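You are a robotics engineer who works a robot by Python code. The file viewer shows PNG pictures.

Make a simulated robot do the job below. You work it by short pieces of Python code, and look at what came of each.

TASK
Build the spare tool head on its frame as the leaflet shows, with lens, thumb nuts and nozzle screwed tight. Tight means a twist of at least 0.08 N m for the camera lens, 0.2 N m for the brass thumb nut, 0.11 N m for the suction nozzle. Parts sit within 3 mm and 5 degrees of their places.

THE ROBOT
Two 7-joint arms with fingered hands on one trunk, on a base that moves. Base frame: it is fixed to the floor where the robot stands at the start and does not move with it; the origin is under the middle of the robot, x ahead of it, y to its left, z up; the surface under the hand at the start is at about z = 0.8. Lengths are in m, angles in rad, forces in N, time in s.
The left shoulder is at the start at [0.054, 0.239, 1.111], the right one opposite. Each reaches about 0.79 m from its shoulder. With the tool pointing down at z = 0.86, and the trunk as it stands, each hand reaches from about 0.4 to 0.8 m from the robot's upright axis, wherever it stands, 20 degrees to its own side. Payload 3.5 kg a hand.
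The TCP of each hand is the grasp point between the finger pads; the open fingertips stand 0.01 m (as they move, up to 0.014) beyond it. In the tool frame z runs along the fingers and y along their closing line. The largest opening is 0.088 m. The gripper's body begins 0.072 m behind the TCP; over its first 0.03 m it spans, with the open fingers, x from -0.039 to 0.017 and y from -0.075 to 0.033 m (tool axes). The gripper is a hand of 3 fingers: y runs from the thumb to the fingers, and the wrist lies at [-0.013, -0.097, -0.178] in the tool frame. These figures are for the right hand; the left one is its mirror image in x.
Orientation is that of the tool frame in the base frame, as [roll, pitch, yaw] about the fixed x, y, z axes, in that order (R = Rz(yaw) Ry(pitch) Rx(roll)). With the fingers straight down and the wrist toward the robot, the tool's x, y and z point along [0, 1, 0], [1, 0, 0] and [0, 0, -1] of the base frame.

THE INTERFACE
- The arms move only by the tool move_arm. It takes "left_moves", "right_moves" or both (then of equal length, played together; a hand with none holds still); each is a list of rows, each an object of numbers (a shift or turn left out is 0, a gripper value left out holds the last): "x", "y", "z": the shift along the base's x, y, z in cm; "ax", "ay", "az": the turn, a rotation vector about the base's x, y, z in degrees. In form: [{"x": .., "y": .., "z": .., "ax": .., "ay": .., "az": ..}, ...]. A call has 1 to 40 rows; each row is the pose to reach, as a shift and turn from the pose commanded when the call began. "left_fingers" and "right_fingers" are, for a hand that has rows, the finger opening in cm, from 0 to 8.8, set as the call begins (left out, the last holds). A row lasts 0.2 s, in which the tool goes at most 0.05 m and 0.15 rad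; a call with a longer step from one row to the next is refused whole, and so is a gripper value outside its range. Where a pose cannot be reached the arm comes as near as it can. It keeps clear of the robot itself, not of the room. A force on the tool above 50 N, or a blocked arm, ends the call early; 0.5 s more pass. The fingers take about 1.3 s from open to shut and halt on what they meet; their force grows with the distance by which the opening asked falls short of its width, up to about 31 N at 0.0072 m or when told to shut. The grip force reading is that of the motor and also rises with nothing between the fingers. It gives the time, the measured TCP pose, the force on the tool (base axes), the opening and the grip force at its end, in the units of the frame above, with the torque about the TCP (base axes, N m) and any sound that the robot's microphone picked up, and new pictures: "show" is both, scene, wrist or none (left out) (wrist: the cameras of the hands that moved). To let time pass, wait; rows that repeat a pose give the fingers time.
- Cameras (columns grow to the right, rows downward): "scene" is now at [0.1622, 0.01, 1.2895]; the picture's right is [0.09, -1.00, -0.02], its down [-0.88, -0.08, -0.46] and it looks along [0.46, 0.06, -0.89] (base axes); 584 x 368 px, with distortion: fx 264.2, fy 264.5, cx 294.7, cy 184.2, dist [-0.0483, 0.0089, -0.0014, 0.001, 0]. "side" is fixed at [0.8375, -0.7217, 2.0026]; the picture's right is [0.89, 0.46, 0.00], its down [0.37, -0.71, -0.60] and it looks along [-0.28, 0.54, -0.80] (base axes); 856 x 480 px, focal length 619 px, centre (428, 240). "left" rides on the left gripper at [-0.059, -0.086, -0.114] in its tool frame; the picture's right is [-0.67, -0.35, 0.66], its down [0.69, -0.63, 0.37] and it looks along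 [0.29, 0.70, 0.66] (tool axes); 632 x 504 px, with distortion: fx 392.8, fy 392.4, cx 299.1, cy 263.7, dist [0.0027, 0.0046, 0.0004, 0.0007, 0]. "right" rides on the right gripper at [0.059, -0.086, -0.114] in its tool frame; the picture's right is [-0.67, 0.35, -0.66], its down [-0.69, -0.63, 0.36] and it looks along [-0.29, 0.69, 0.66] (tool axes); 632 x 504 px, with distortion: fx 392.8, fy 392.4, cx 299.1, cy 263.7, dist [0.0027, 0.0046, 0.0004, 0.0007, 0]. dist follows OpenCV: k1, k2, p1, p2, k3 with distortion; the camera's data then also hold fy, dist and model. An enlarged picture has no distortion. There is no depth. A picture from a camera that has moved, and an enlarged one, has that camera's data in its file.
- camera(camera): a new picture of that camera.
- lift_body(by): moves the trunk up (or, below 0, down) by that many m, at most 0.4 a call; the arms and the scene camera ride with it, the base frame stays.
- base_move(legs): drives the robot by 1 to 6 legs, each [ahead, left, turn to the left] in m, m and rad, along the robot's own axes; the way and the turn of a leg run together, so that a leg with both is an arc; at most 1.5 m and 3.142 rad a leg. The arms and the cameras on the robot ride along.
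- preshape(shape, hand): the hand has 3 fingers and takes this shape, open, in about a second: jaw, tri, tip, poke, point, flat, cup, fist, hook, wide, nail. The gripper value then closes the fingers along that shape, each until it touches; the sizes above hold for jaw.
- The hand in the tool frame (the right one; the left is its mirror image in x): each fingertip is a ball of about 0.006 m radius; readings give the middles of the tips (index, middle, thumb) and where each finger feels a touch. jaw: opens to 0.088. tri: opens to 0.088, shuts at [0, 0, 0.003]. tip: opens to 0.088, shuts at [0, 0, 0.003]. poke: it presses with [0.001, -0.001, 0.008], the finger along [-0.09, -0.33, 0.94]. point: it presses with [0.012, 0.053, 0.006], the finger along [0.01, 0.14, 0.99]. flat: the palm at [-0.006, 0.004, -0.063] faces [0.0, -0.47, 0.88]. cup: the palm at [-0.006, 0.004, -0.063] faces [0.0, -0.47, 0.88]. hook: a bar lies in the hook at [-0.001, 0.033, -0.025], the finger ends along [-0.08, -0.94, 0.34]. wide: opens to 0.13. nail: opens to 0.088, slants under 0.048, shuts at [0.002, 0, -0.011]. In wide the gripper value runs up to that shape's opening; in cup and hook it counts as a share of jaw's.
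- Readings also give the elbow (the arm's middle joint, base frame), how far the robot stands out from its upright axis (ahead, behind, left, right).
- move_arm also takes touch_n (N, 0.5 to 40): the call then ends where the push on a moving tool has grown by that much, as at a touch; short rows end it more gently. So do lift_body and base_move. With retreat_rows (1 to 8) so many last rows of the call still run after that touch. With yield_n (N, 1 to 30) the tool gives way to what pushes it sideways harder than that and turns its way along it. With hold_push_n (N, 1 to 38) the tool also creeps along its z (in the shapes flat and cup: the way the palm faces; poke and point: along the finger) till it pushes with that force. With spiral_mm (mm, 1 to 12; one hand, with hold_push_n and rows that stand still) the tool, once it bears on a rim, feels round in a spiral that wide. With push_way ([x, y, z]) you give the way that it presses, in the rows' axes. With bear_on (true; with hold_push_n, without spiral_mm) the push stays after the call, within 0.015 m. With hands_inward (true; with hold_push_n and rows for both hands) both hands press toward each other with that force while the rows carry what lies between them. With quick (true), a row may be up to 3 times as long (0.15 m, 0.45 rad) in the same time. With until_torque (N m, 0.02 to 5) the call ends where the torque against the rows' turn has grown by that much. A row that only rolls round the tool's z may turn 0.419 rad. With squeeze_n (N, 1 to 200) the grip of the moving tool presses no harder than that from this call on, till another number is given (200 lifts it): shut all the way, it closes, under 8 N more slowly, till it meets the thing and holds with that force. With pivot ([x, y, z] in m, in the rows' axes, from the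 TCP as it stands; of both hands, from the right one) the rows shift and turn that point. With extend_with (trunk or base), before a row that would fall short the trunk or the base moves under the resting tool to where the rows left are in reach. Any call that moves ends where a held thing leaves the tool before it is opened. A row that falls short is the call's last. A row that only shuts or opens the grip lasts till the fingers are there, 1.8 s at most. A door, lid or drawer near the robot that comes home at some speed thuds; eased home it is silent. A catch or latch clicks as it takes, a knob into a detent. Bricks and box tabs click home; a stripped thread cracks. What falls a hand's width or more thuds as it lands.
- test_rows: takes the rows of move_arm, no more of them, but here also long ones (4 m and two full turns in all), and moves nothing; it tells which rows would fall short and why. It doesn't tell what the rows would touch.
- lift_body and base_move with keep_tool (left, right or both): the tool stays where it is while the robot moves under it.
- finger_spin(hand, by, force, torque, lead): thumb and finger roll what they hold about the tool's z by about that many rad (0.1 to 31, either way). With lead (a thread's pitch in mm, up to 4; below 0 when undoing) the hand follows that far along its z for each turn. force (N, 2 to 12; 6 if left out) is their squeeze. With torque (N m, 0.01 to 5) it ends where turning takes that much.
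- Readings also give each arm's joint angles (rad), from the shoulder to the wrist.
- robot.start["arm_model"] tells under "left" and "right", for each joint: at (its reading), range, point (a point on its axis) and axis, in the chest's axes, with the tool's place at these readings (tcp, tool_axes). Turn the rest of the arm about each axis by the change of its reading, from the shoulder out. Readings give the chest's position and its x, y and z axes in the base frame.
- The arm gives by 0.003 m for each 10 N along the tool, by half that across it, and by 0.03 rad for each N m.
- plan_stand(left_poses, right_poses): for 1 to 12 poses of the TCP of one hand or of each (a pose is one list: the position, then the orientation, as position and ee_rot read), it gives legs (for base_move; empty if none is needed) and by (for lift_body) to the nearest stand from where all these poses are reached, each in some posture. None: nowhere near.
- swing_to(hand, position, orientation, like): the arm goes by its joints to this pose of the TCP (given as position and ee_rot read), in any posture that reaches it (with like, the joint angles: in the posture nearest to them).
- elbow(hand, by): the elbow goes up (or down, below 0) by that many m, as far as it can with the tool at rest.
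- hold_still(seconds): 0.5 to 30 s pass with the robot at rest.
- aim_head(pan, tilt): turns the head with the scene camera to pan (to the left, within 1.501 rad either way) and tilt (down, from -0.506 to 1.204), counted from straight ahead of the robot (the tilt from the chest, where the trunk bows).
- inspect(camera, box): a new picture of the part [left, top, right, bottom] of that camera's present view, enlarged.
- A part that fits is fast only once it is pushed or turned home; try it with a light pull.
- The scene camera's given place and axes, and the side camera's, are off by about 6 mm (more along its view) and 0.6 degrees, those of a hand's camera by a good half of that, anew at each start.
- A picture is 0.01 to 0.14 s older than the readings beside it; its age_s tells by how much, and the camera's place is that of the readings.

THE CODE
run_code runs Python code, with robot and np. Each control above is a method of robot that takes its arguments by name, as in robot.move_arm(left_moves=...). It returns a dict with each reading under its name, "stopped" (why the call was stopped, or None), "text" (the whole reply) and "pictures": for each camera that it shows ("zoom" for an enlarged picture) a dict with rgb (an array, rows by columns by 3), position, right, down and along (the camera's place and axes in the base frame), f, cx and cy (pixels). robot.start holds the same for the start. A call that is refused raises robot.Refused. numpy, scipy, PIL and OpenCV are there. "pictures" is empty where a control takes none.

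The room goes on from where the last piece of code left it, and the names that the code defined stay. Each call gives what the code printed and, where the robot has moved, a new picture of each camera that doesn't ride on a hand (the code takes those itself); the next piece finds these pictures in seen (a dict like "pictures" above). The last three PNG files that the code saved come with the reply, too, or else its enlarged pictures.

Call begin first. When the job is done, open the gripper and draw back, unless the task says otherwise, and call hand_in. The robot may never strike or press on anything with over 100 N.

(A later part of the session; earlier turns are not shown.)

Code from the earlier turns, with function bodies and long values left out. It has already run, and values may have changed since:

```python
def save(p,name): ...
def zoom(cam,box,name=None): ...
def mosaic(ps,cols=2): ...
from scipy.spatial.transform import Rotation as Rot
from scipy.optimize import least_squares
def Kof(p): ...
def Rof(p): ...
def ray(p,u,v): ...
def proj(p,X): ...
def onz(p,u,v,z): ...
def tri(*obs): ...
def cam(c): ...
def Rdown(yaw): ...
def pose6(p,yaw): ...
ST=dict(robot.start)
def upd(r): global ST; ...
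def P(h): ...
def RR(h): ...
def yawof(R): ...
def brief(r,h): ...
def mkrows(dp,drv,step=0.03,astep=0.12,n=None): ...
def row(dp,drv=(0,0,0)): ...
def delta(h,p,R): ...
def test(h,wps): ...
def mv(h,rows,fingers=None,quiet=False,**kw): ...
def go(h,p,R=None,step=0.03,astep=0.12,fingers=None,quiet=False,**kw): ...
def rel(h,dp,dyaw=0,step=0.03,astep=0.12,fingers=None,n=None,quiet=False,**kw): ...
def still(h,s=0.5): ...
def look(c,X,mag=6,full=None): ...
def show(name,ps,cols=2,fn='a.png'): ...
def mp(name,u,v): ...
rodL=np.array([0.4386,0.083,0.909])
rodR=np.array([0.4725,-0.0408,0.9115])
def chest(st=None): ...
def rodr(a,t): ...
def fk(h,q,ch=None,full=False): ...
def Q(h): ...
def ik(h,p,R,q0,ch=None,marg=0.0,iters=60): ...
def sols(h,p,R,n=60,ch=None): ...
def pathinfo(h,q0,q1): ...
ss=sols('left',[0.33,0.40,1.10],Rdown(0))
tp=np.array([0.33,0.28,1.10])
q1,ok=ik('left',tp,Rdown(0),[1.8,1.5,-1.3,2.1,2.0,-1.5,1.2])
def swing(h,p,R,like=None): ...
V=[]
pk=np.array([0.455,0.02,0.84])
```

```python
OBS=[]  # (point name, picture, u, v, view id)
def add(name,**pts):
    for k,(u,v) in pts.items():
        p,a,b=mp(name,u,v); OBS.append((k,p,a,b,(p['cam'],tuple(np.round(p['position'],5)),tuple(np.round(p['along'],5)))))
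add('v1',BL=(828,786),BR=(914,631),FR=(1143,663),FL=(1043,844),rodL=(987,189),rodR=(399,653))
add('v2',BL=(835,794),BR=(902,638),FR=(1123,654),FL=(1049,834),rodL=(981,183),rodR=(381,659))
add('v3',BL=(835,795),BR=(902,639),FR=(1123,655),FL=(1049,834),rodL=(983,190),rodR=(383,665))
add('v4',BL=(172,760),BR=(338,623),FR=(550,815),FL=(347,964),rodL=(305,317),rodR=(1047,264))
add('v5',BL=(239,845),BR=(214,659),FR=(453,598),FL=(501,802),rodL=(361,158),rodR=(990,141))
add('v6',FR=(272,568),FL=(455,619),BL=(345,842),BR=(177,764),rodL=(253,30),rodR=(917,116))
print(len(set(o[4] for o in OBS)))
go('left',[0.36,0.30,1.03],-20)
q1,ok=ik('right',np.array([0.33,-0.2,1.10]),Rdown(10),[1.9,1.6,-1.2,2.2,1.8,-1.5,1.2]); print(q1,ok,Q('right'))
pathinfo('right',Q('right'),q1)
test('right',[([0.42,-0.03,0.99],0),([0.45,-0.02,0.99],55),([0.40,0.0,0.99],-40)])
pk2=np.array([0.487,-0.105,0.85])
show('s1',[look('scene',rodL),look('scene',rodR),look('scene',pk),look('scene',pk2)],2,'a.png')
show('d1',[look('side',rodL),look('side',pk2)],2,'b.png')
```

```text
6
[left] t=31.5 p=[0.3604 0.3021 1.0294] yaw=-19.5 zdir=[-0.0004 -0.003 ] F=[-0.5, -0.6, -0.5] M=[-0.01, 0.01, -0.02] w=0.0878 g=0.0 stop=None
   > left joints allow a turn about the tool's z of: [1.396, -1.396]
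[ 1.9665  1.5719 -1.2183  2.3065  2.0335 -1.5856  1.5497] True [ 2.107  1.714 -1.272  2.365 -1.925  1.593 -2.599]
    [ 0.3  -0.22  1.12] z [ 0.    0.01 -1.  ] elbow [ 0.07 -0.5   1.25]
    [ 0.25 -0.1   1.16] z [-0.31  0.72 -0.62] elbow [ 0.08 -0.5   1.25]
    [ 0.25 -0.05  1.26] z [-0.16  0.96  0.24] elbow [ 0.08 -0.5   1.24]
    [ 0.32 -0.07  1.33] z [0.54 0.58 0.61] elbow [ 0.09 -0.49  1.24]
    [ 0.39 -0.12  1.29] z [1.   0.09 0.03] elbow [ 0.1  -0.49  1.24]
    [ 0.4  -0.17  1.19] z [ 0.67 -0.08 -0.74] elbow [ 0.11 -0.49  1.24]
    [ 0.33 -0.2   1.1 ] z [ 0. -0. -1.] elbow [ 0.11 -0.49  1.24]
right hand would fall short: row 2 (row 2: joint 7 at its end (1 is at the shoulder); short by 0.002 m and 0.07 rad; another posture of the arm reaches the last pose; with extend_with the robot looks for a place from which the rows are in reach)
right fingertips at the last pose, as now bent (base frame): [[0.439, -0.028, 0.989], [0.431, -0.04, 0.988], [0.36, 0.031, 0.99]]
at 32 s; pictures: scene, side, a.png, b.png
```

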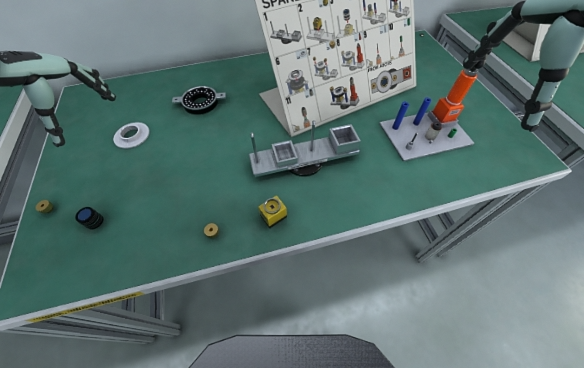

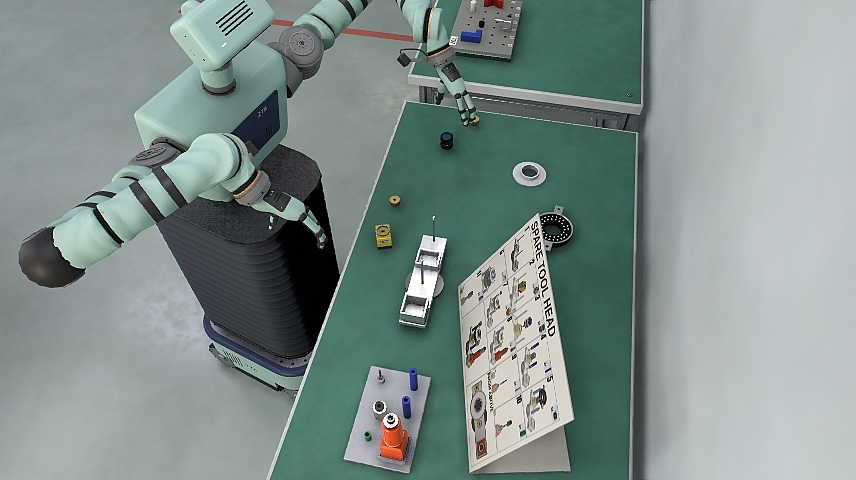

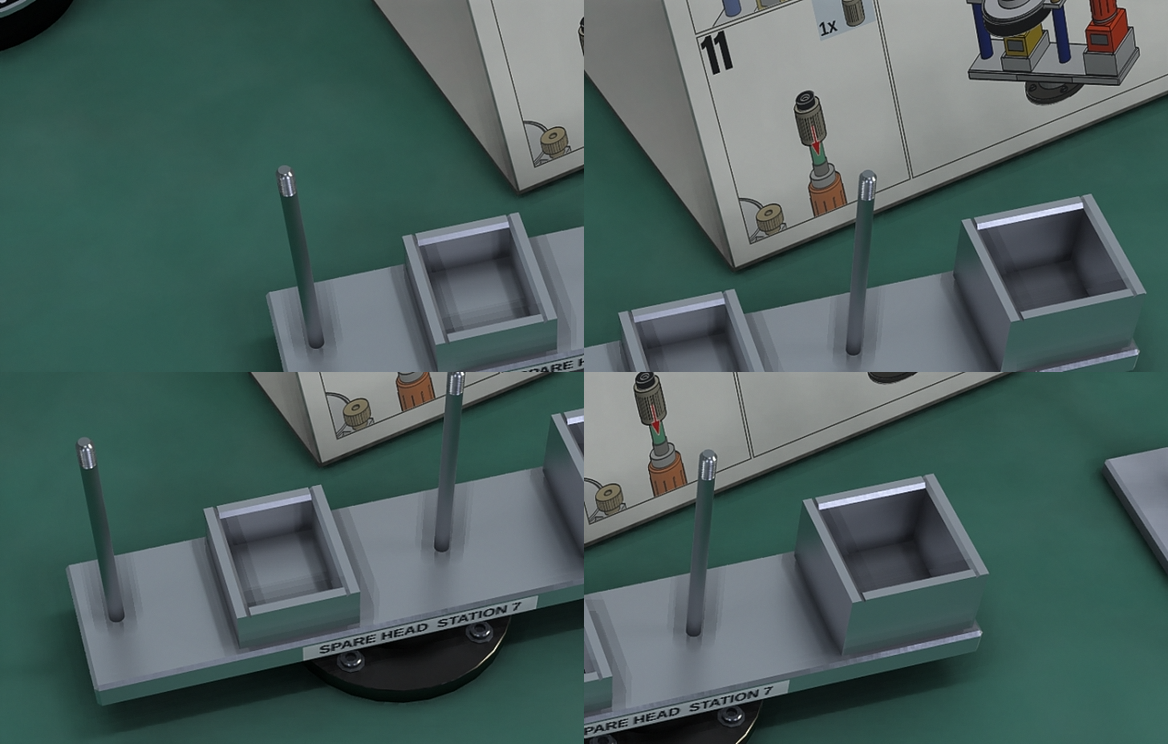

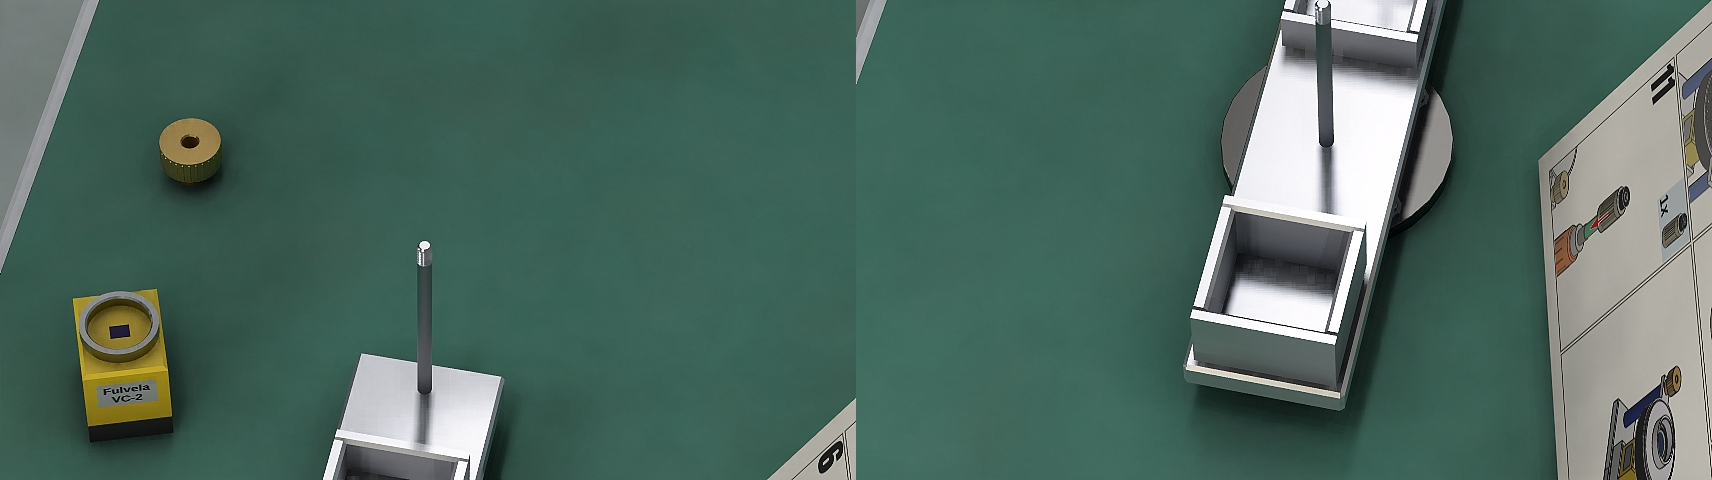

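```python
add('s1',rodL=(284,169),rodR=(868,173),BL=(204,508),BR=(321,485),FR=(360,591),FL=(238,618),BL2=(804,500),BR2=(933,474),FR2=(989,573),FL2=(851,602))
add('d1',rodL=(424,245),rodR=(1322,5),FL2=(1224,196),BL2=(1367,222),BR2=(1337,343),FR2=(1190,316),nut1=(190,141))
try: swing('right',[0.33,-0.2,1.10],10,q1)
except robot.Refused as e: print('refused',e)
test('right',[([0.42,-0.06,0.99],0),([0.45,-0.05,0.99],55),([0.49,-0.05,0.99],100)])
```

```text
refused it found no way there; nothing moved
right hand would fall short: row 2, 3 (row 2: joint 7 at its end (1 is at the shoulder); short by 0.004 m and 0.105 rad; another posture of the arm reaches the last pose; with extend_with the robot looks for a place from which the rows are in reach)
right fingertips at the last pose, as now bent (base frame): [[0.475, -0.003, 0.989], [0.489, 0.0, 0.988], [0.497, -0.1, 0.99]]
at 32 s; pictures: scene, side
```

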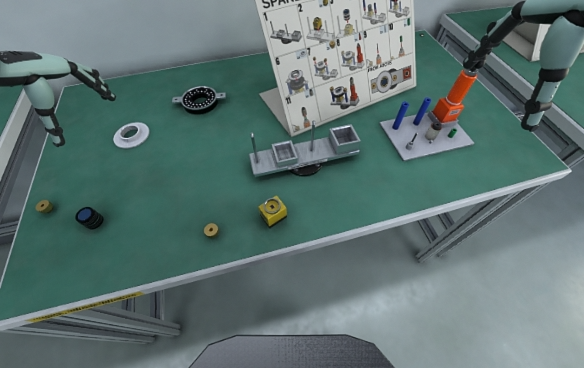

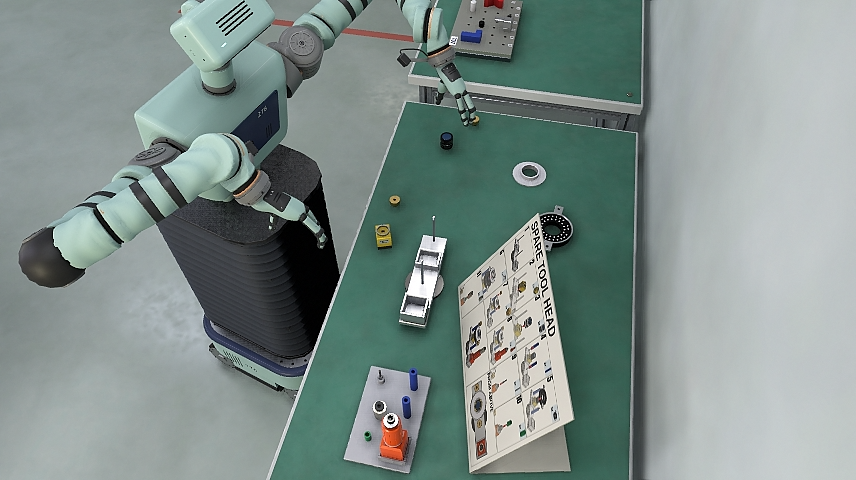

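```python
qm=np.array([1.9,1.65,-1.25,2.0,0.05,-0.1,-0.5])
pathinfo('right',Q('right'),qm); pathinfo('right',qm,q1)
pm,Rm=fk('right',qm)
try:
    swing('right',pm,Rot.from_matrix(Rm),qm)
    swing('right',[0.33,-0.2,1.10],10,q1)
except robot.Refused as e: print('refused',e)
test('right',[([0.42,-0.06,0.99],0),([0.45,-0.05,0.99],55),([0.49,-0.05,0.99],100)])
```

```text
[ 0.3  -0.22  1.12] z [ 0.    0.01 -1.  ] elbow [ 0.07 -0.5   1.25]
    [ 0.29 -0.16  1.14] z [-0.15  0.43 -0.89] elbow [ 0.07 -0.5   1.24]
    [ 0.29 -0.12  1.18] z [-0.23  0.8  -0.56] elbow [ 0.08 -0.5   1.24]
    [ 0.31 -0.09  1.24] z [-0.16  0.98 -0.08] elbow [ 0.08 -0.5   1.24]
    [ 0.35 -0.1   1.3 ] z [0.08 0.92 0.39] elbow [ 0.09 -0.5   1.24]
    [ 0.4  -0.14  1.35] z [0.41 0.62 0.67] elbow [ 0.09 -0.5   1.23]
    [ 0.46 -0.2   1.36] z [0.73 0.19 0.66] elbow [ 0.09 -0.5   1.23]
    [ 0.46 -0.2   1.36] z [0.73 0.19 0.66] elbow [ 0.09 -0.5   1.23]
    [ 0.47 -0.21  1.34] z [ 0.92 -0.06  0.39] elbow [ 0.1  -0.5   1.23]
    [ 0.48 -0.22  1.3 ] z [ 0.98 -0.19 -0.01] elbow [ 0.1  -0.49  1.23]
    [ 0.46 -0.22  1.24] z [ 0.88 -0.21 -0.43] elbow [ 0.1  -0.49  1.23]
    [ 0.43 -0.21  1.19] z [ 0.64 -0.15 -0.76] elbow [ 0.11 -0.49  1.24]
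    [ 0.39 -0.2   1.14] z [ 0.32 -0.07 -0.95] elbow [ 0.11 -0.49  1.24]
    [ 0.33 -0.2   1.1 ] z [ 0. -0. -1.] elbow [ 0.11 -0.49  1.24]
[right] t=33.9 p=[ 0.463  -0.2012  1.3587] yaw=75.4 zdir=[0.7318 0.186 ] F=[-0.2, -0.4, -0.3] M=[0.0, 0.01, 0.03] w=0.0876 g=0.2 stop=None
[ 1.881  1.656 -1.234  2.004  0.044 -0.099 -0.494]
[right] t=36.8 p=[ 0.3299 -0.1995  1.0999] yaw=10.1 zdir=[-0.0008  0.0009] F=[-0.2, -1.2, -0.6] M=[0.0, -0.02, -0.01] w=0.0877 g=0.1 stop=None
[ 1.951  1.583 -1.194  2.311  2.044 -1.592  1.543]
every row is in reach
right fingertips at the last pose, as now bent (base frame): [[0.477, -0.003, 0.988], [0.49, 0.0, 0.987], [0.499, -0.1, 0.989]]
at 37 s; pictures: scene, side
```

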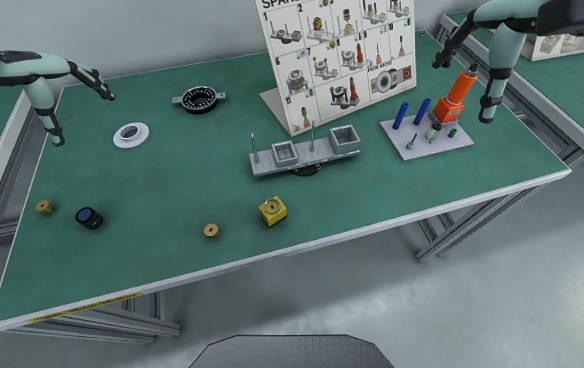

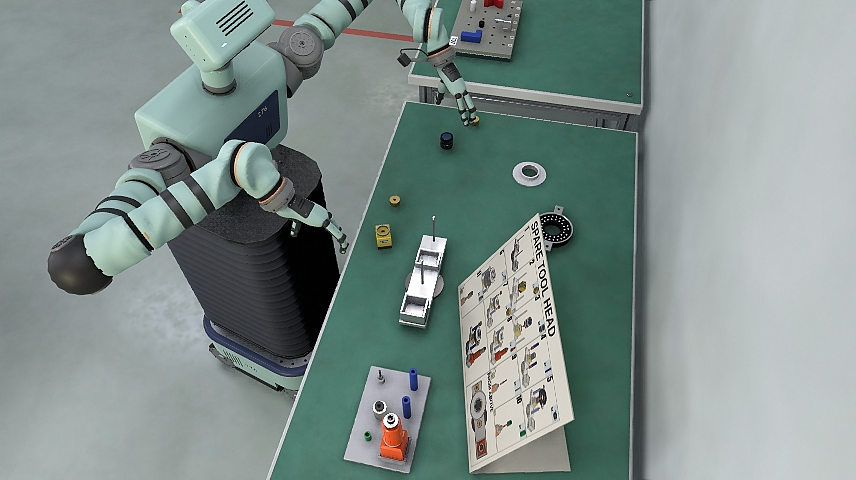

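```python
V=[]
for p,y in [([0.44,-0.10,1.0],5),([0.46,-0.10,1.0],60),([0.50,-0.10,1.0],115)]:
    r=go('right',p,y)
    V.append(look('right',rodL)); V.append(look('right',rodR)); V.append(look('right',pk,3));V.append(look('right',pk2,3))
    print(Q('right'))
show('r1',V[0:4],2,'a.png');show('r2',V[4:8],2,'b.png');show('r3',V[8:12],2,'c.png')
```

```text
[right] t=38.6 p=[ 0.4384 -0.1001  1.0004] yaw=4.9 zdir=[ 0.0008 -0.0029] F=[0.5, -0.3, 0.3] M=[0.01, -0.01, -0.03] w=0.0877 g=0.1 stop=None
   > right joints allow a turn about the tool's z of: [1.571, -2.269]
out of view right [0.4386 0.083  0.909 ] -129.035670509748 88.84507918240513
[ 1.808  1.045 -1.353  1.969  1.625 -1.562  1.784]
[right] t=40.8 p=[ 0.4616 -0.0995  0.9997] yaw=59.8 zdir=[-0.0029  0.001 ] F=[-0.2, 0.8, 0.8] M=[0.0, -0.02, -0.01] w=0.0877 g=0.2 stop=None
   > right joints allow a turn about the tool's z of: [2.618, -1.222]
[ 1.555  1.037 -1.065  1.658  2.037 -1.258  0.257]
[right] t=43.1 p=[ 0.4992 -0.1006  1.0004] yaw=115.2 zdir=[-0.0025 -0.0018] F=[-0.4, -0.3, -0.1] M=[-0.01, 0.02, 0.01] w=0.0877 g=0.1 stop=None
   > right joints allow a turn about the tool's z of: [3.491, -0.175]
[ 1.649  0.597 -0.895  0.763  2.695 -2.157 -0.66 ]
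at 43 s; pictures: scene, side, a.png, b.png, c.png
```

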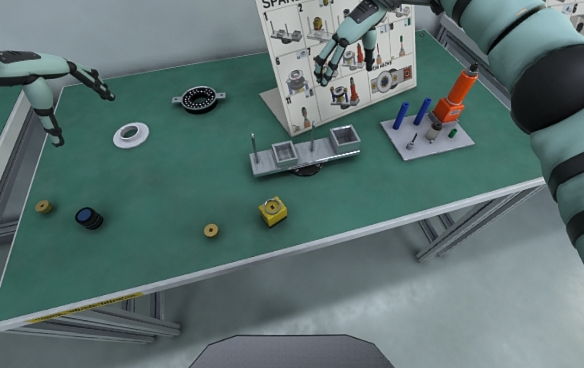

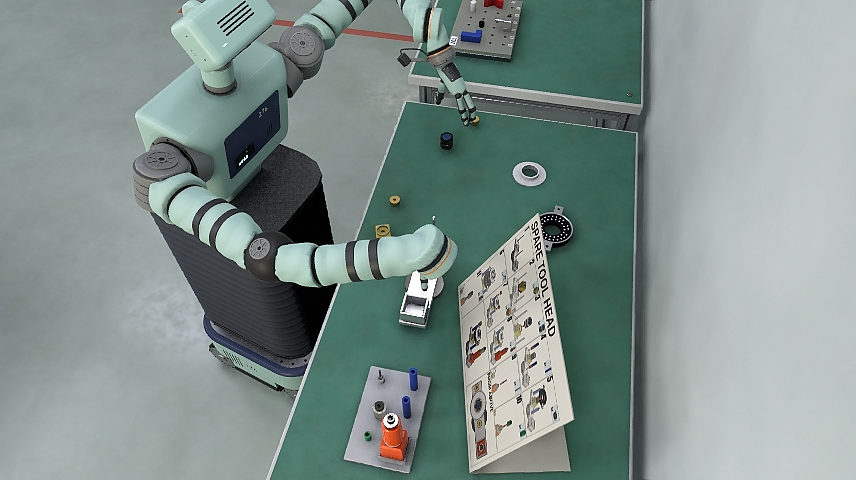

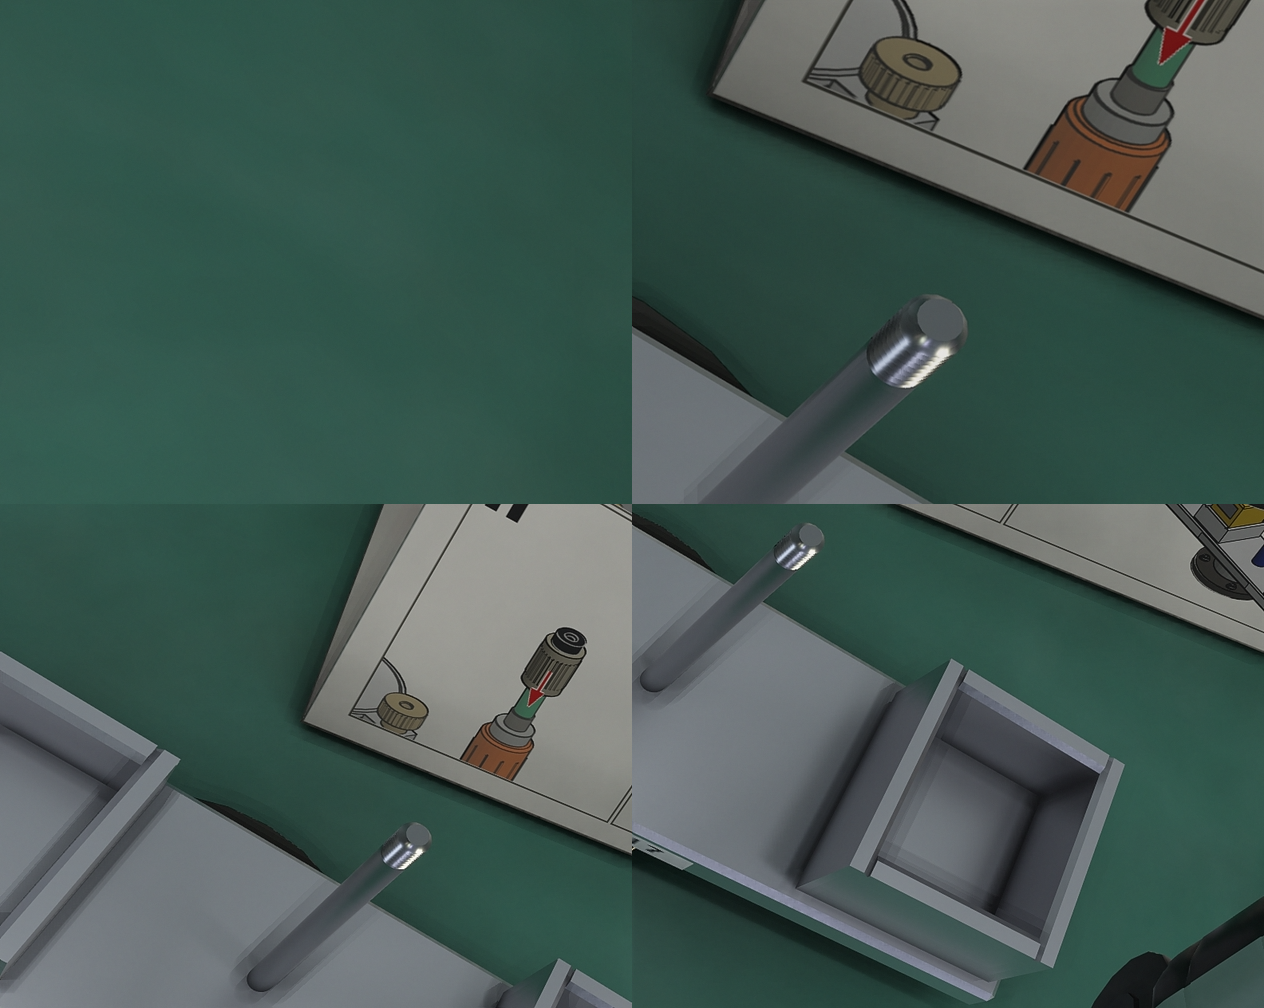

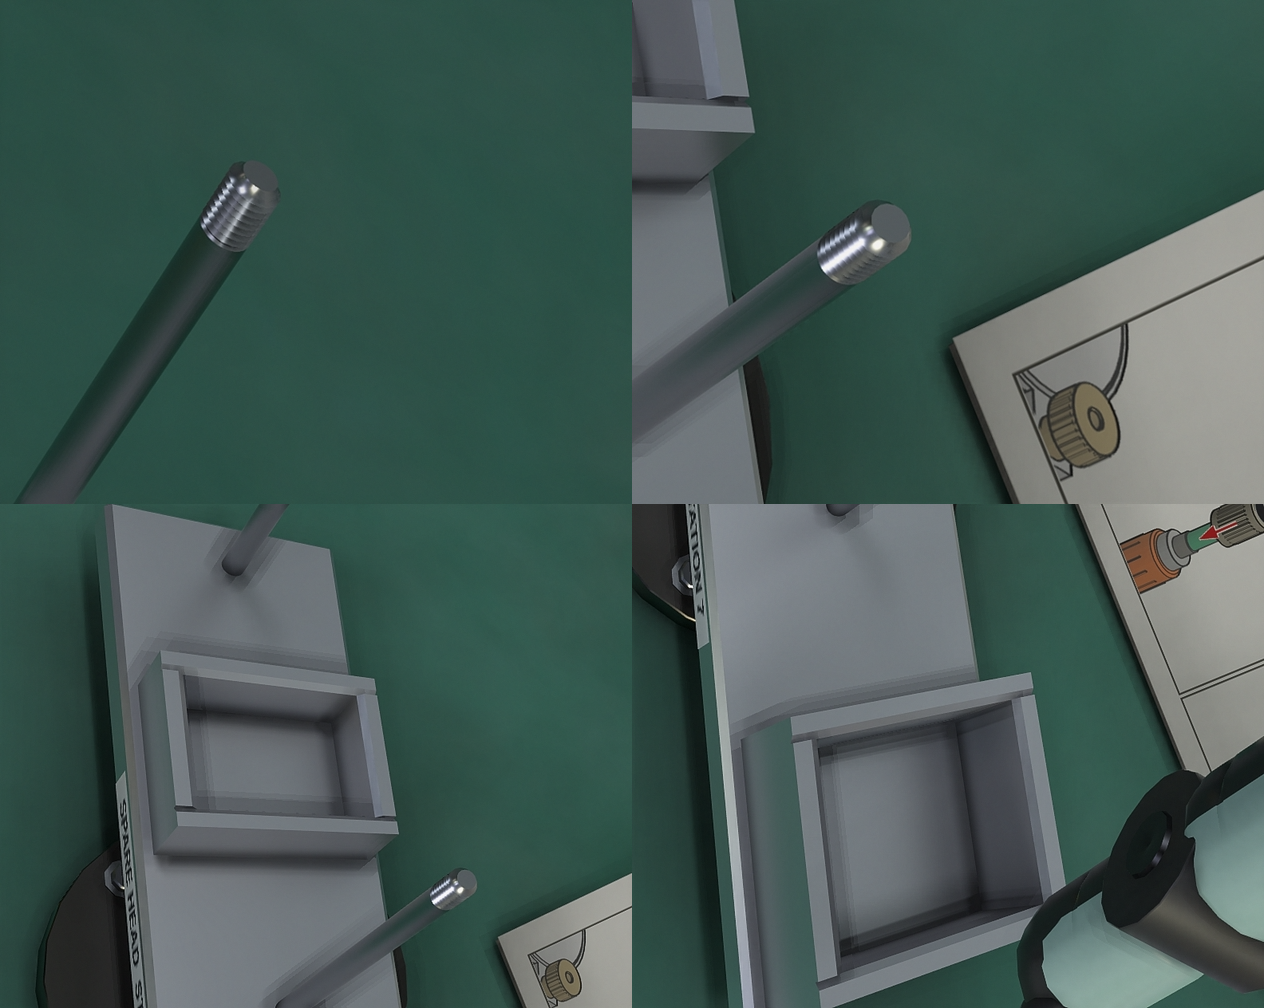

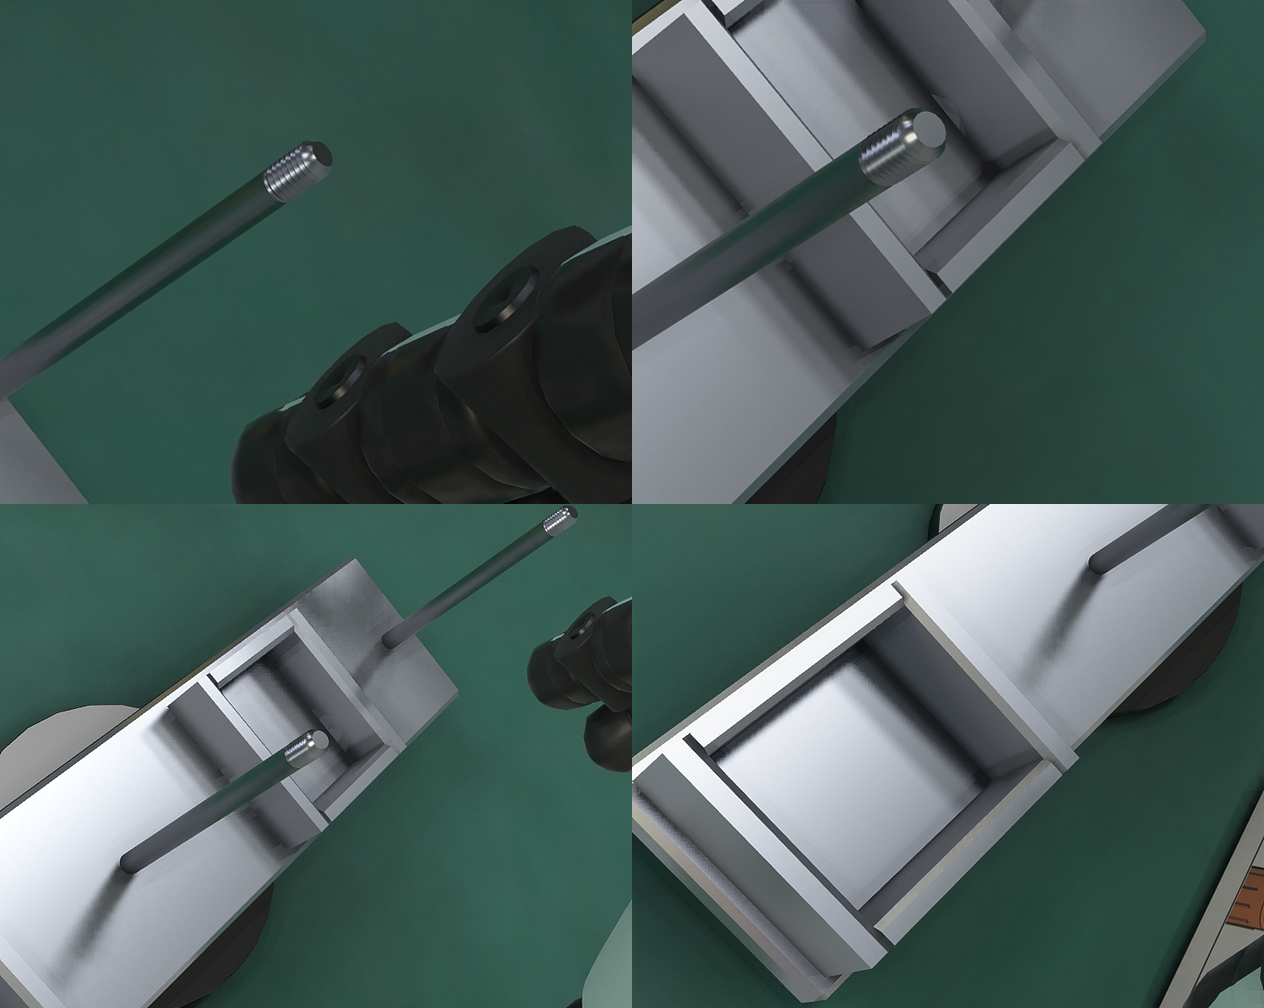

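```python
add('r1',rodR=(939,318),BR=(180,760),BL2=(952,659),BR2=(1124,766),FR2=(1052,967),FL2=(850,865))
add('r2',rodL=(259,177),rodR=(890,222),FL=(161,651),BL=(374,679),BR=(398,833),FR=(177,826),FL2=(790,717),BL2=(1031,673))
add('r3',rodL=(321,155),rodR=(929,128),BL=(1101,141),BR=(931,313),FR=(684,14),FL=(297,608),BL2=(1079,756),BR2=(872,968),FR2=(665,753))
go('right',[0.38,-0.20,1.05],20,quiet=True)
CAMS=['left','right','scene','side']
MNT={c:np.zeros(6) for c in CAMS}; VN={}; PT={}
def vid(p): return (p['cam'],tuple(np.round(p['position'],5)),tuple(np.round(p['along'],5)))
def ortho(p):
    U,_,Vt=np.linalg.svd(Rof(p)); return U@Vt
def corrpose(p,m,n):
    R=ortho(p); o=np.array(p['position'],float)+R@m[:3]; R=R@Rot.from_rotvec(m[3:]).as_matrix()
    if n is not None and p['cam']!='side':
        c=np.array(p['st'][p['cam']+'_position']) if p['cam']!='scene' else np.array(p['st']['chest position'])
        dR=Rot.from_rotvec(n[3:]).as_matrix(); o=c+dR@(o-c)+n[:3]; R=dR@R
    return o,R
def C(p):
    if p.get('corr'): return p
    o,R=corrpose(p,MNT[p['cam']],VN.get(vid(p)))
    q=dict(p); q.update(position=o,right=R[:,0],down=R[:,1],along=R[:,2],corr=True); return q
def bundle(verbose=True,guess={},extra=None):
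    names=sorted(set(o[0] for o in OBS)); views=sorted(set(o[4] for o in OBS))
    X0=[]
    for n in names:
        ob=[(C(o[1]),o[2],o[3]) for o in OBS if o[0]==n]
        if n in PT: X0.append(PT[n])
        elif len(set(o[4] for o in OBS if o[0]==n))>1: X0.append(tri(*ob)[0])
        else: X0.append(onz(*ob[0],0.82))
    X0=np.array(X0)
    rays=[]
    for o in OBS:
        d=ortho(o[1]).T@ray(o[1],o[2],o[3])[1]; rays.append(d[:2]/d[2])
    vp={o[4]:o[1] for o in OBS}
    ni={n:i for i,n in enumerate(names)}
    def un(x): return x[:24].reshape(4,6),x[24:24+6*len(views)].reshape(-1,6),x[24+6*len(views):].reshape(-1,3)
    def res(x):
        M,N,X=un(x); ps={v:corrpose(vp[v],M[CAMS.index(v[0])],N[i]) for i,v in enumerate(views)}
        r=[]
        for o,rr in zip(OBS,rays):
            oo,R=ps[o[4]]; c=R.T@(X[ni[o[0]]]-oo); r.append((c[:2]/c[2]-rr)*o[1]['f']/1.5)
        r=[np.ravel(r)]
        r.append((M/np.array([[.003]*3+[.005]*3]*2+[[.006]*3+[.01]*3]*2)).ravel())
        r.append((N/np.array([.0008]*3+[.003]*3)).ravel())
        r.append(((X-X0)/0.1).ravel())
        if extra: r.append(np.ravel(extra({n:X[i] for n,i in ni.items()})))
        return np.concatenate(r)
    x0=np.r_[np.ravel([MNT[c] for c in CAMS]),np.ravel([VN.get(v,np.zeros(6)) for v in views]),X0.ravel()]
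    s=least_squares(res,x0,x_scale=0.001,max_nfev=12); M,N,X=un(s.x)
    for i,c in enumerate(CAMS): MNT[c]=M[i]
    for i,v in enumerate(views): VN[v]=N[i]
    for n in names: PT[n]=X[ni[n]]
    cov=np.linalg.inv(s.jac.T@s.jac); sd=np.sqrt(np.diag(cov)); sM,sN,sX=un(sd)
    e=s.fun[:2*len(OBS)].reshape(-1,2)*1.5
    if verbose:
        print('rms px',np.sqrt((e**2).mean()),'view noise rms',np.sqrt((N**2).mean(0))*1000)
        for i,c in enumerate(CAMS): print(c,(M[i]*1000).round(1),'+-',(sM[i]*1000).round(1))
        for n in names: print(n,PT[n],(sX[ni[n]]*1000).round(1))
    for o,ee in zip(OBS,e):
        if np.abs(ee).max()>4: print('  outlier',o[0],o[4][0],ee)
def flat(X):
    r=[(X['rodL'][2]-X['rodR'][2])/1e-4]
    r+=[(X[k][2]-X['BL'][2])/1e-4 for k in('BR','FL','FR')]+[(X[k+'2'][2]-X['BL2'][2])/1e-4 for k in('BR','FL','FR')]
    return r
bundle(extra=flat)
d=PT['rodL']-PT['rodR']; print('rod dist',np.linalg.norm(d),'yaw',np.degrees(np.arctan2(d[1],d[0]))-90)
for s in('','2'):
    c=np.mean([PT[k+s] for k in('BL','BR','FL','FR')],0); print(c,np.linalg.norm(PT['BL'+s]-PT['FL'+s]),np.linalg.norm(PT['BL'+s]-PT['BR'+s]))
print((PT['rodL']+PT['rodR'])/2)
```

```text
rms px 0.6932126764738775 view noise rms [0.2393 0.259  0.1817 0.8448 0.6758 0.8616]
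left [ 1.1 -0.9  0.5  1.6 -0.7 -2.3] +- [1.5 1.1 1.4 2.7 2.2 2.4]
right [ 1.2 -0.4  0.3  3.6 -1.   4.2] +- [1.5 1.2 1.4 2.9 2.5 2.7]
scene [ 4.8  2.   2.  -0.8  5.1  3.2] +- [3.  3.  2.6 5.4 5.4 4.3]
side [-2.  -1.8 -2.   6.6 -6.8  3.9] +- [5.3 5.2 4.8 3.9 3.9 4. ]
BL [0.4633 0.0433 0.8536] [0.5 0.5 2.4]
BL2 [ 0.4987 -0.086   0.8659] [0.6 0.6 2.4]
BR [0.4752 0.0004 0.8536] [0.5 0.5 2.4]
BR2 [ 0.5126 -0.1367  0.8659] [0.7 0.8 2.4]
FL [0.4125 0.0292 0.8537] [0.5 0.5 2.4]
FL2 [ 0.4478 -0.0998  0.8659] [0.6 0.6 2.4]
FR [ 0.4244 -0.0137  0.8536] [0.5 0.5 2.4]
FR2 [ 0.4618 -0.1504  0.8659] [0.7 0.8 2.4]
nut1 [0.2771 0.1523 0.8288] [35.6 55.8 75. ]
rodL [0.4276 0.0747 0.9255] [0.5 0.6 2.3]
rodR [ 0.4602 -0.0448  0.9255] [0.5 0.5 2.3]
rod dist 0.1238501281565381 yaw 15.274950659248859
[0.4438 0.0148 0.8536] 0.0527517834894007 0.044514878403152276
[ 0.4802 -0.1182  0.8659] 0.052720684887126223 0.052561049117786376
[0.4439 0.015  0.9255]
at 46 s; pictures: scene, side
```

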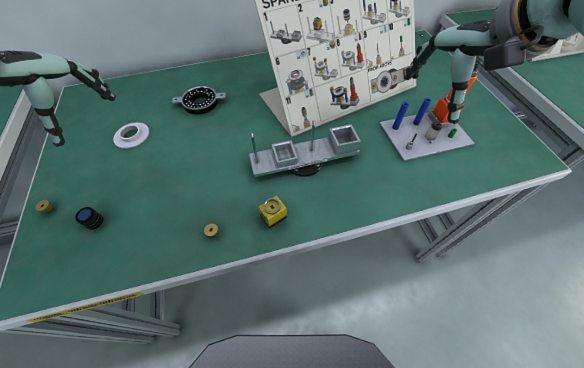

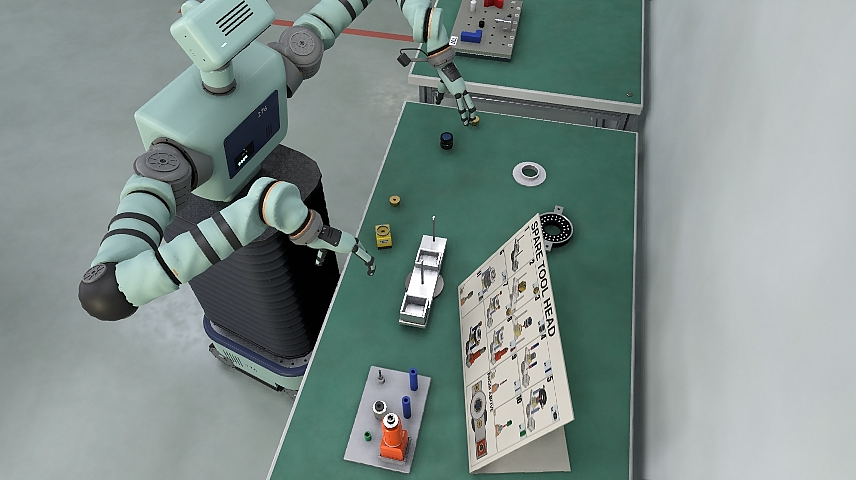

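```python
FY=15.27
go('left',[0.33,0.15,0.97],-40,quiet=True)
go('left',[0.312,0.04,0.90],-54,fingers=6.5)
camb=np.array([0.31,0.04,0.83])
show('c1',[look('left',camb,2.5),cam('left')|{'cam':'left'},look('scene',camb,6),look('side',camb,6)],2,'a.png')
print(ST['left_fingertips'])
```

```text
[left] t=49.7 p=[0.3097 0.037  0.8991] yaw=-53.8 zdir=[-0.0059 -0.0038] F=[0.8, 1.1, 0.5] M=[-0.03, 0.01, 0.0] w=0.0636 g=0.0 stop=None
   > left joints allow a turn about the tool's z of: [2.094, -1.222]
[[-0.0047, 0.038, 0.0024], [0.0092, 0.0379, 0.0033], [0.0008, -0.0394, 0.0026]]
at 50 s; pictures: scene, side, a.png
```

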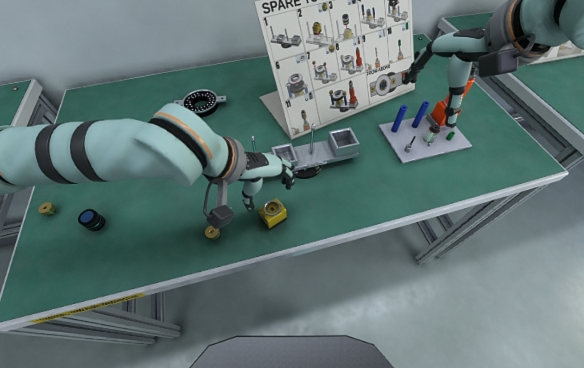

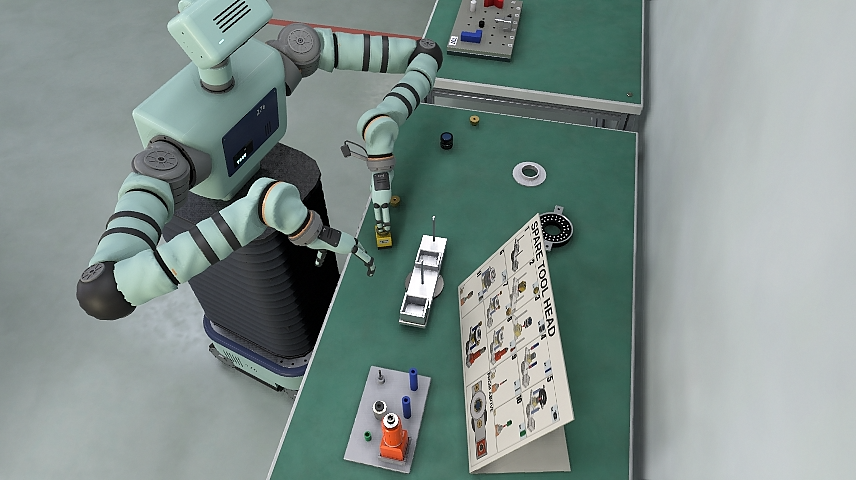

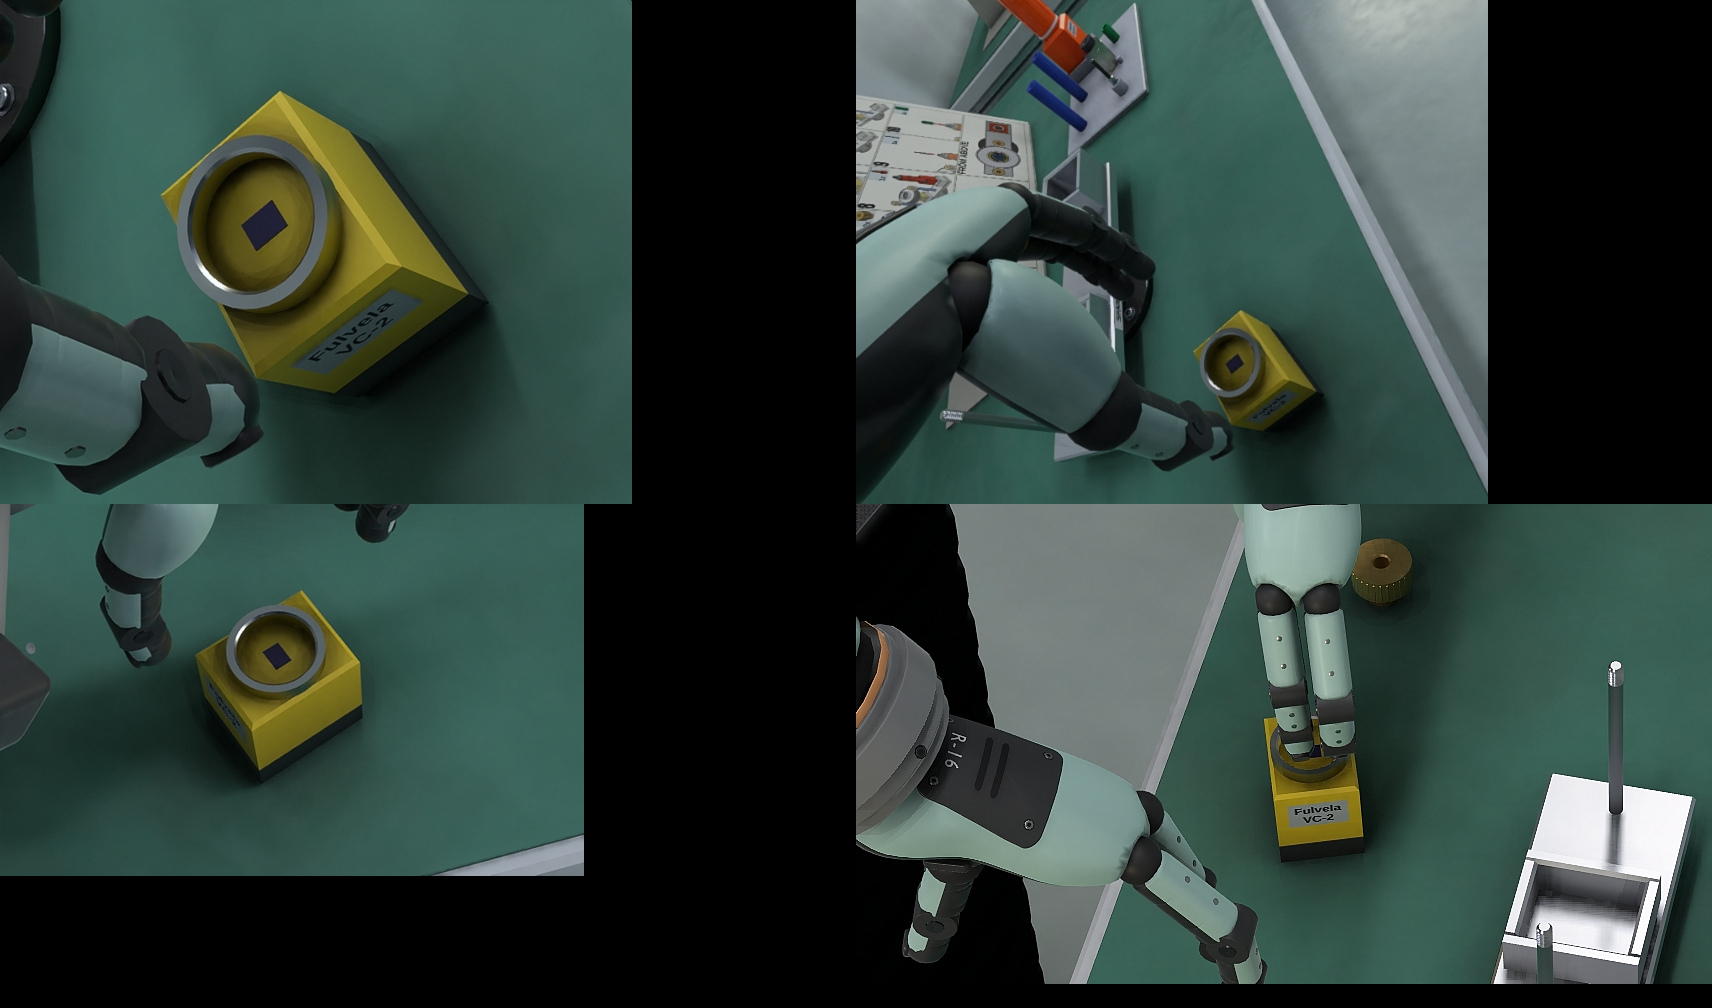

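```python
def T(name,*uv):
    ob=[]
    for x in uv:
        nm=name
        if isinstance(x[0],str): nm,x=x[0],x[1:]
        p,u,v=mp(nm,*x); ob.append((C(p),u,v))
    X,e=tri(*ob); print(X,e.round(1)); return X
def Z(name,uv,z):
    p,u,v=mp(name,*uv); return onz(C(p),u,v,z)
sen=T('c1',(264,225),(277,656)); ring=T('c1',(253,222),(276,648))
cs=[T('c1',a,b) for a,b in [((280,91),(360,660)),((402,266),(254,729)),((254,376),(196,657)),((161,195),(302,590))]]
T('c1',(489,301),(261,784))
zt=np.mean([c[2] for c in cs])
cs=np.array([Z('c1',a,zt) for a in [(280,91),(402,266),(254,376),(161,195)]]); print(cs,cs.mean(0))
for i in range(4):
    d=cs[(i+1)%4]-cs[i]; print(np.linalg.norm(d),np.degrees(np.arctan2(d[1],d[0])))
```

```text
[0.3103 0.0366 0.8475] [0.1 0.1]
[0.3112 0.0367 0.8506] [0.2 0.2]
[0.3094 0.0095 0.8455] [0.2 0.2]
[0.2857 0.0432 0.8433] [0.3 0.3]
[0.3108 0.0632 0.8471] [0.7 0.7]
[0.3364 0.0294 0.8457] [0.1 0.1]
[0.2837 0.0436 0.8058] [0.2 0.2]
[[0.3092 0.0095 0.8454]
 [0.2844 0.0436 0.8454]
 [0.3127 0.0633 0.8454]
 [0.3368 0.0294 0.8454]] [0.3108 0.0364 0.8454]
0.042178831198508134 125.93969115629297
0.03440979005459844 34.94758854831358
0.041625351802112666 -54.56401189733421
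0.03403872078828951 -144.12882321974843
at 50 s; pictures: none, as the robot has not moved
```

```python
go('left',[0.3108,0.0364,0.88],-54.5)
go('left',[0.3108,0.0364,0.838],-54.5,step=0.01,touch_n=4)
r=rel('left',[0,0,0],fingers=0,squeeze_n=14,n=2); print(ST['left_fingertips'])
a=look('left',P('left'),2)
r=rel('left',[0,0,0.03],step=0.008)
show('c2',[a,look('left',P('left'),2)],2,'a.png')
```

```text
[left] t=50.4 p=[0.3122 0.0383 0.8799] yaw=-54.7 zdir=[0.0005 0.0011] F=[0.0, -0.1, 1.1] M=[0.02, -0.02, 0.01] w=0.0644 g=0.0 stop=None
   > left joints allow a turn about the tool's z of: [2.443, -1.222]
[left] t=52.4 p=[0.3098 0.0363 0.8392] yaw=-54.7 zdir=[0.0005 0.0011] F=[0.3, 0.5, -0.3] M=[-0.04, 0.0, -0.02] w=0.0644 g=0.0 stop=None
   > left joints allow a turn about the tool's z of: [4.887, -1.222]
[left] t=54.1 p=[0.3099 0.0361 0.8384] yaw=-54.7 zdir=[0.0013 0.0016] F=[0.7, 0.6, -0.4] M=[0.0, 0.02, -0.01] w=0.0372 g=15.0 stop=None
   > left_mean force: [-0.06, 0.07, 0.02]
   > left_touch: [[-0.0055, 0.0195, 0.0031], [0.0096, 0.0195, 0.0033], [-0.0004, -0.022, 0.0018]]
   > right_mean force: [0.17, 0.04, 0.03]
   > left joints allow a turn about the tool's z of: [4.887, -1.222]
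[[-0.0046, 0.0229, 0.0037], [0.0091, 0.0244, 0.003], [0.0005, -0.0262, 0.0028]]
[left] t=55.5 p=[0.3107 0.0355 0.8684] yaw=-54.7 zdir=[0.0013 0.0016] F=[0.0, -0.3, -0.6] M=[0.0, 0.0, 0.02] w=0.0355 g=13.8 stop=None
   > left_touch: [[-0.0053, 0.0204, 0.0047], [0.0091, 0.02, 0.0033], [0.0006, -0.0221, 0.0022]]
   > left joints allow a turn about the tool's z of: [4.887, -1.222]
at 55 s; pictures: scene, side, a.png
```

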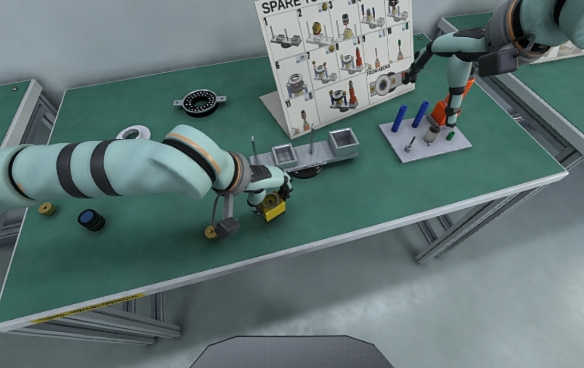

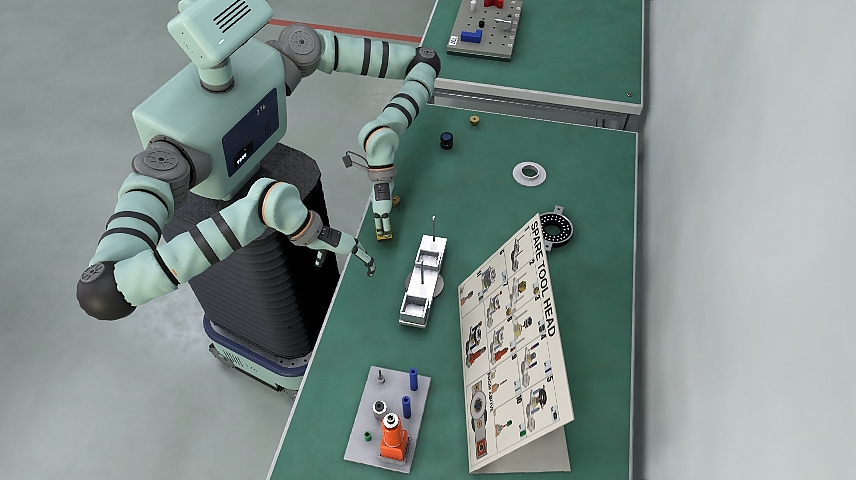

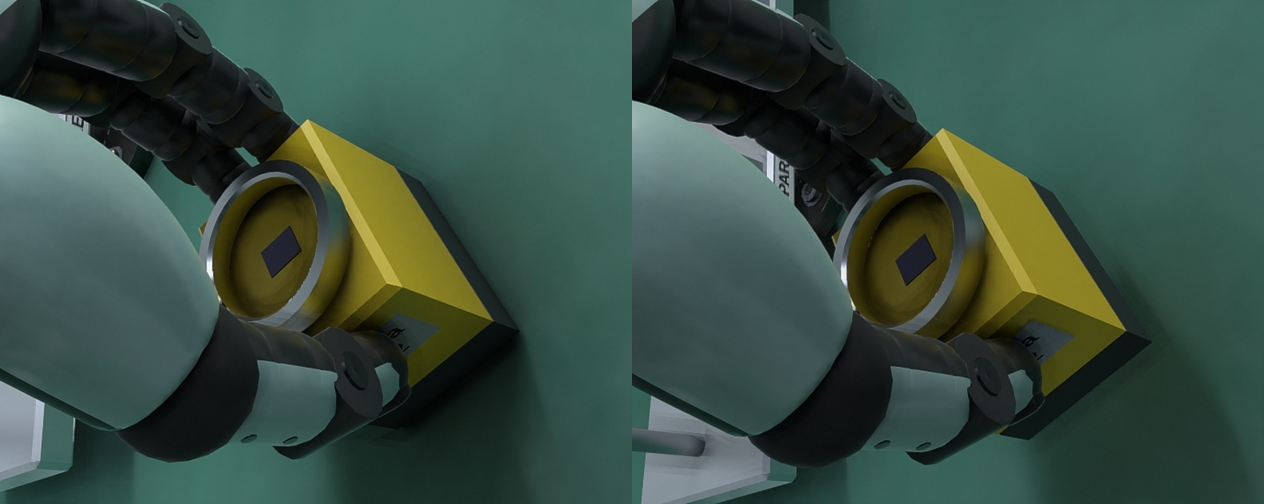

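```python
pk=np.array([0.4438,0.0149,0.8536]); rodL=PT['rodL'].copy(); rodR=PT['rodR'].copy(); pk2=np.array([0.4802,-0.1182,0.8659])
rel('left',[0,0,0.12],quiet=True)
go('left',[pk[0],pk[1],0.99],FY,step=0.02,astep=0.08,quiet=True)
go('left',[pk[0],pk[1],0.90],FY,step=0.015)
test('right',[([0.44,-0.13,0.97],70)])
show('c3',[look('left',pk+[0,0,0.02],2),look('scene',pk+[0,0,0.02],6),look('side',pk+[0,0,0.02],6)],2,'a.png')
```

```text
[left] t=62.8 p=[0.4413 0.0148 0.9019] yaw=15.7 zdir=[-0.0024 -0.0048] F=[0.8, -0.6, -1.1] M=[0.01, 0.02, 0.02] w=0.0356 g=14.0 stop=None
   > left_touch: [[-0.0051, 0.0202, 0.0037], [0.0092, 0.0199, 0.0024], [0.0005, -0.0225, 0.0021]]
   > left joints allow a turn about the tool's z of: [3.142, -1.047]
every row is in reach
right fingertips at the last pose, as now bent (base frame): [[0.451, -0.08, 0.969], [0.465, -0.084, 0.968], [0.422, -0.175, 0.97]]
at 63 s; pictures: scene, side, a.png
```

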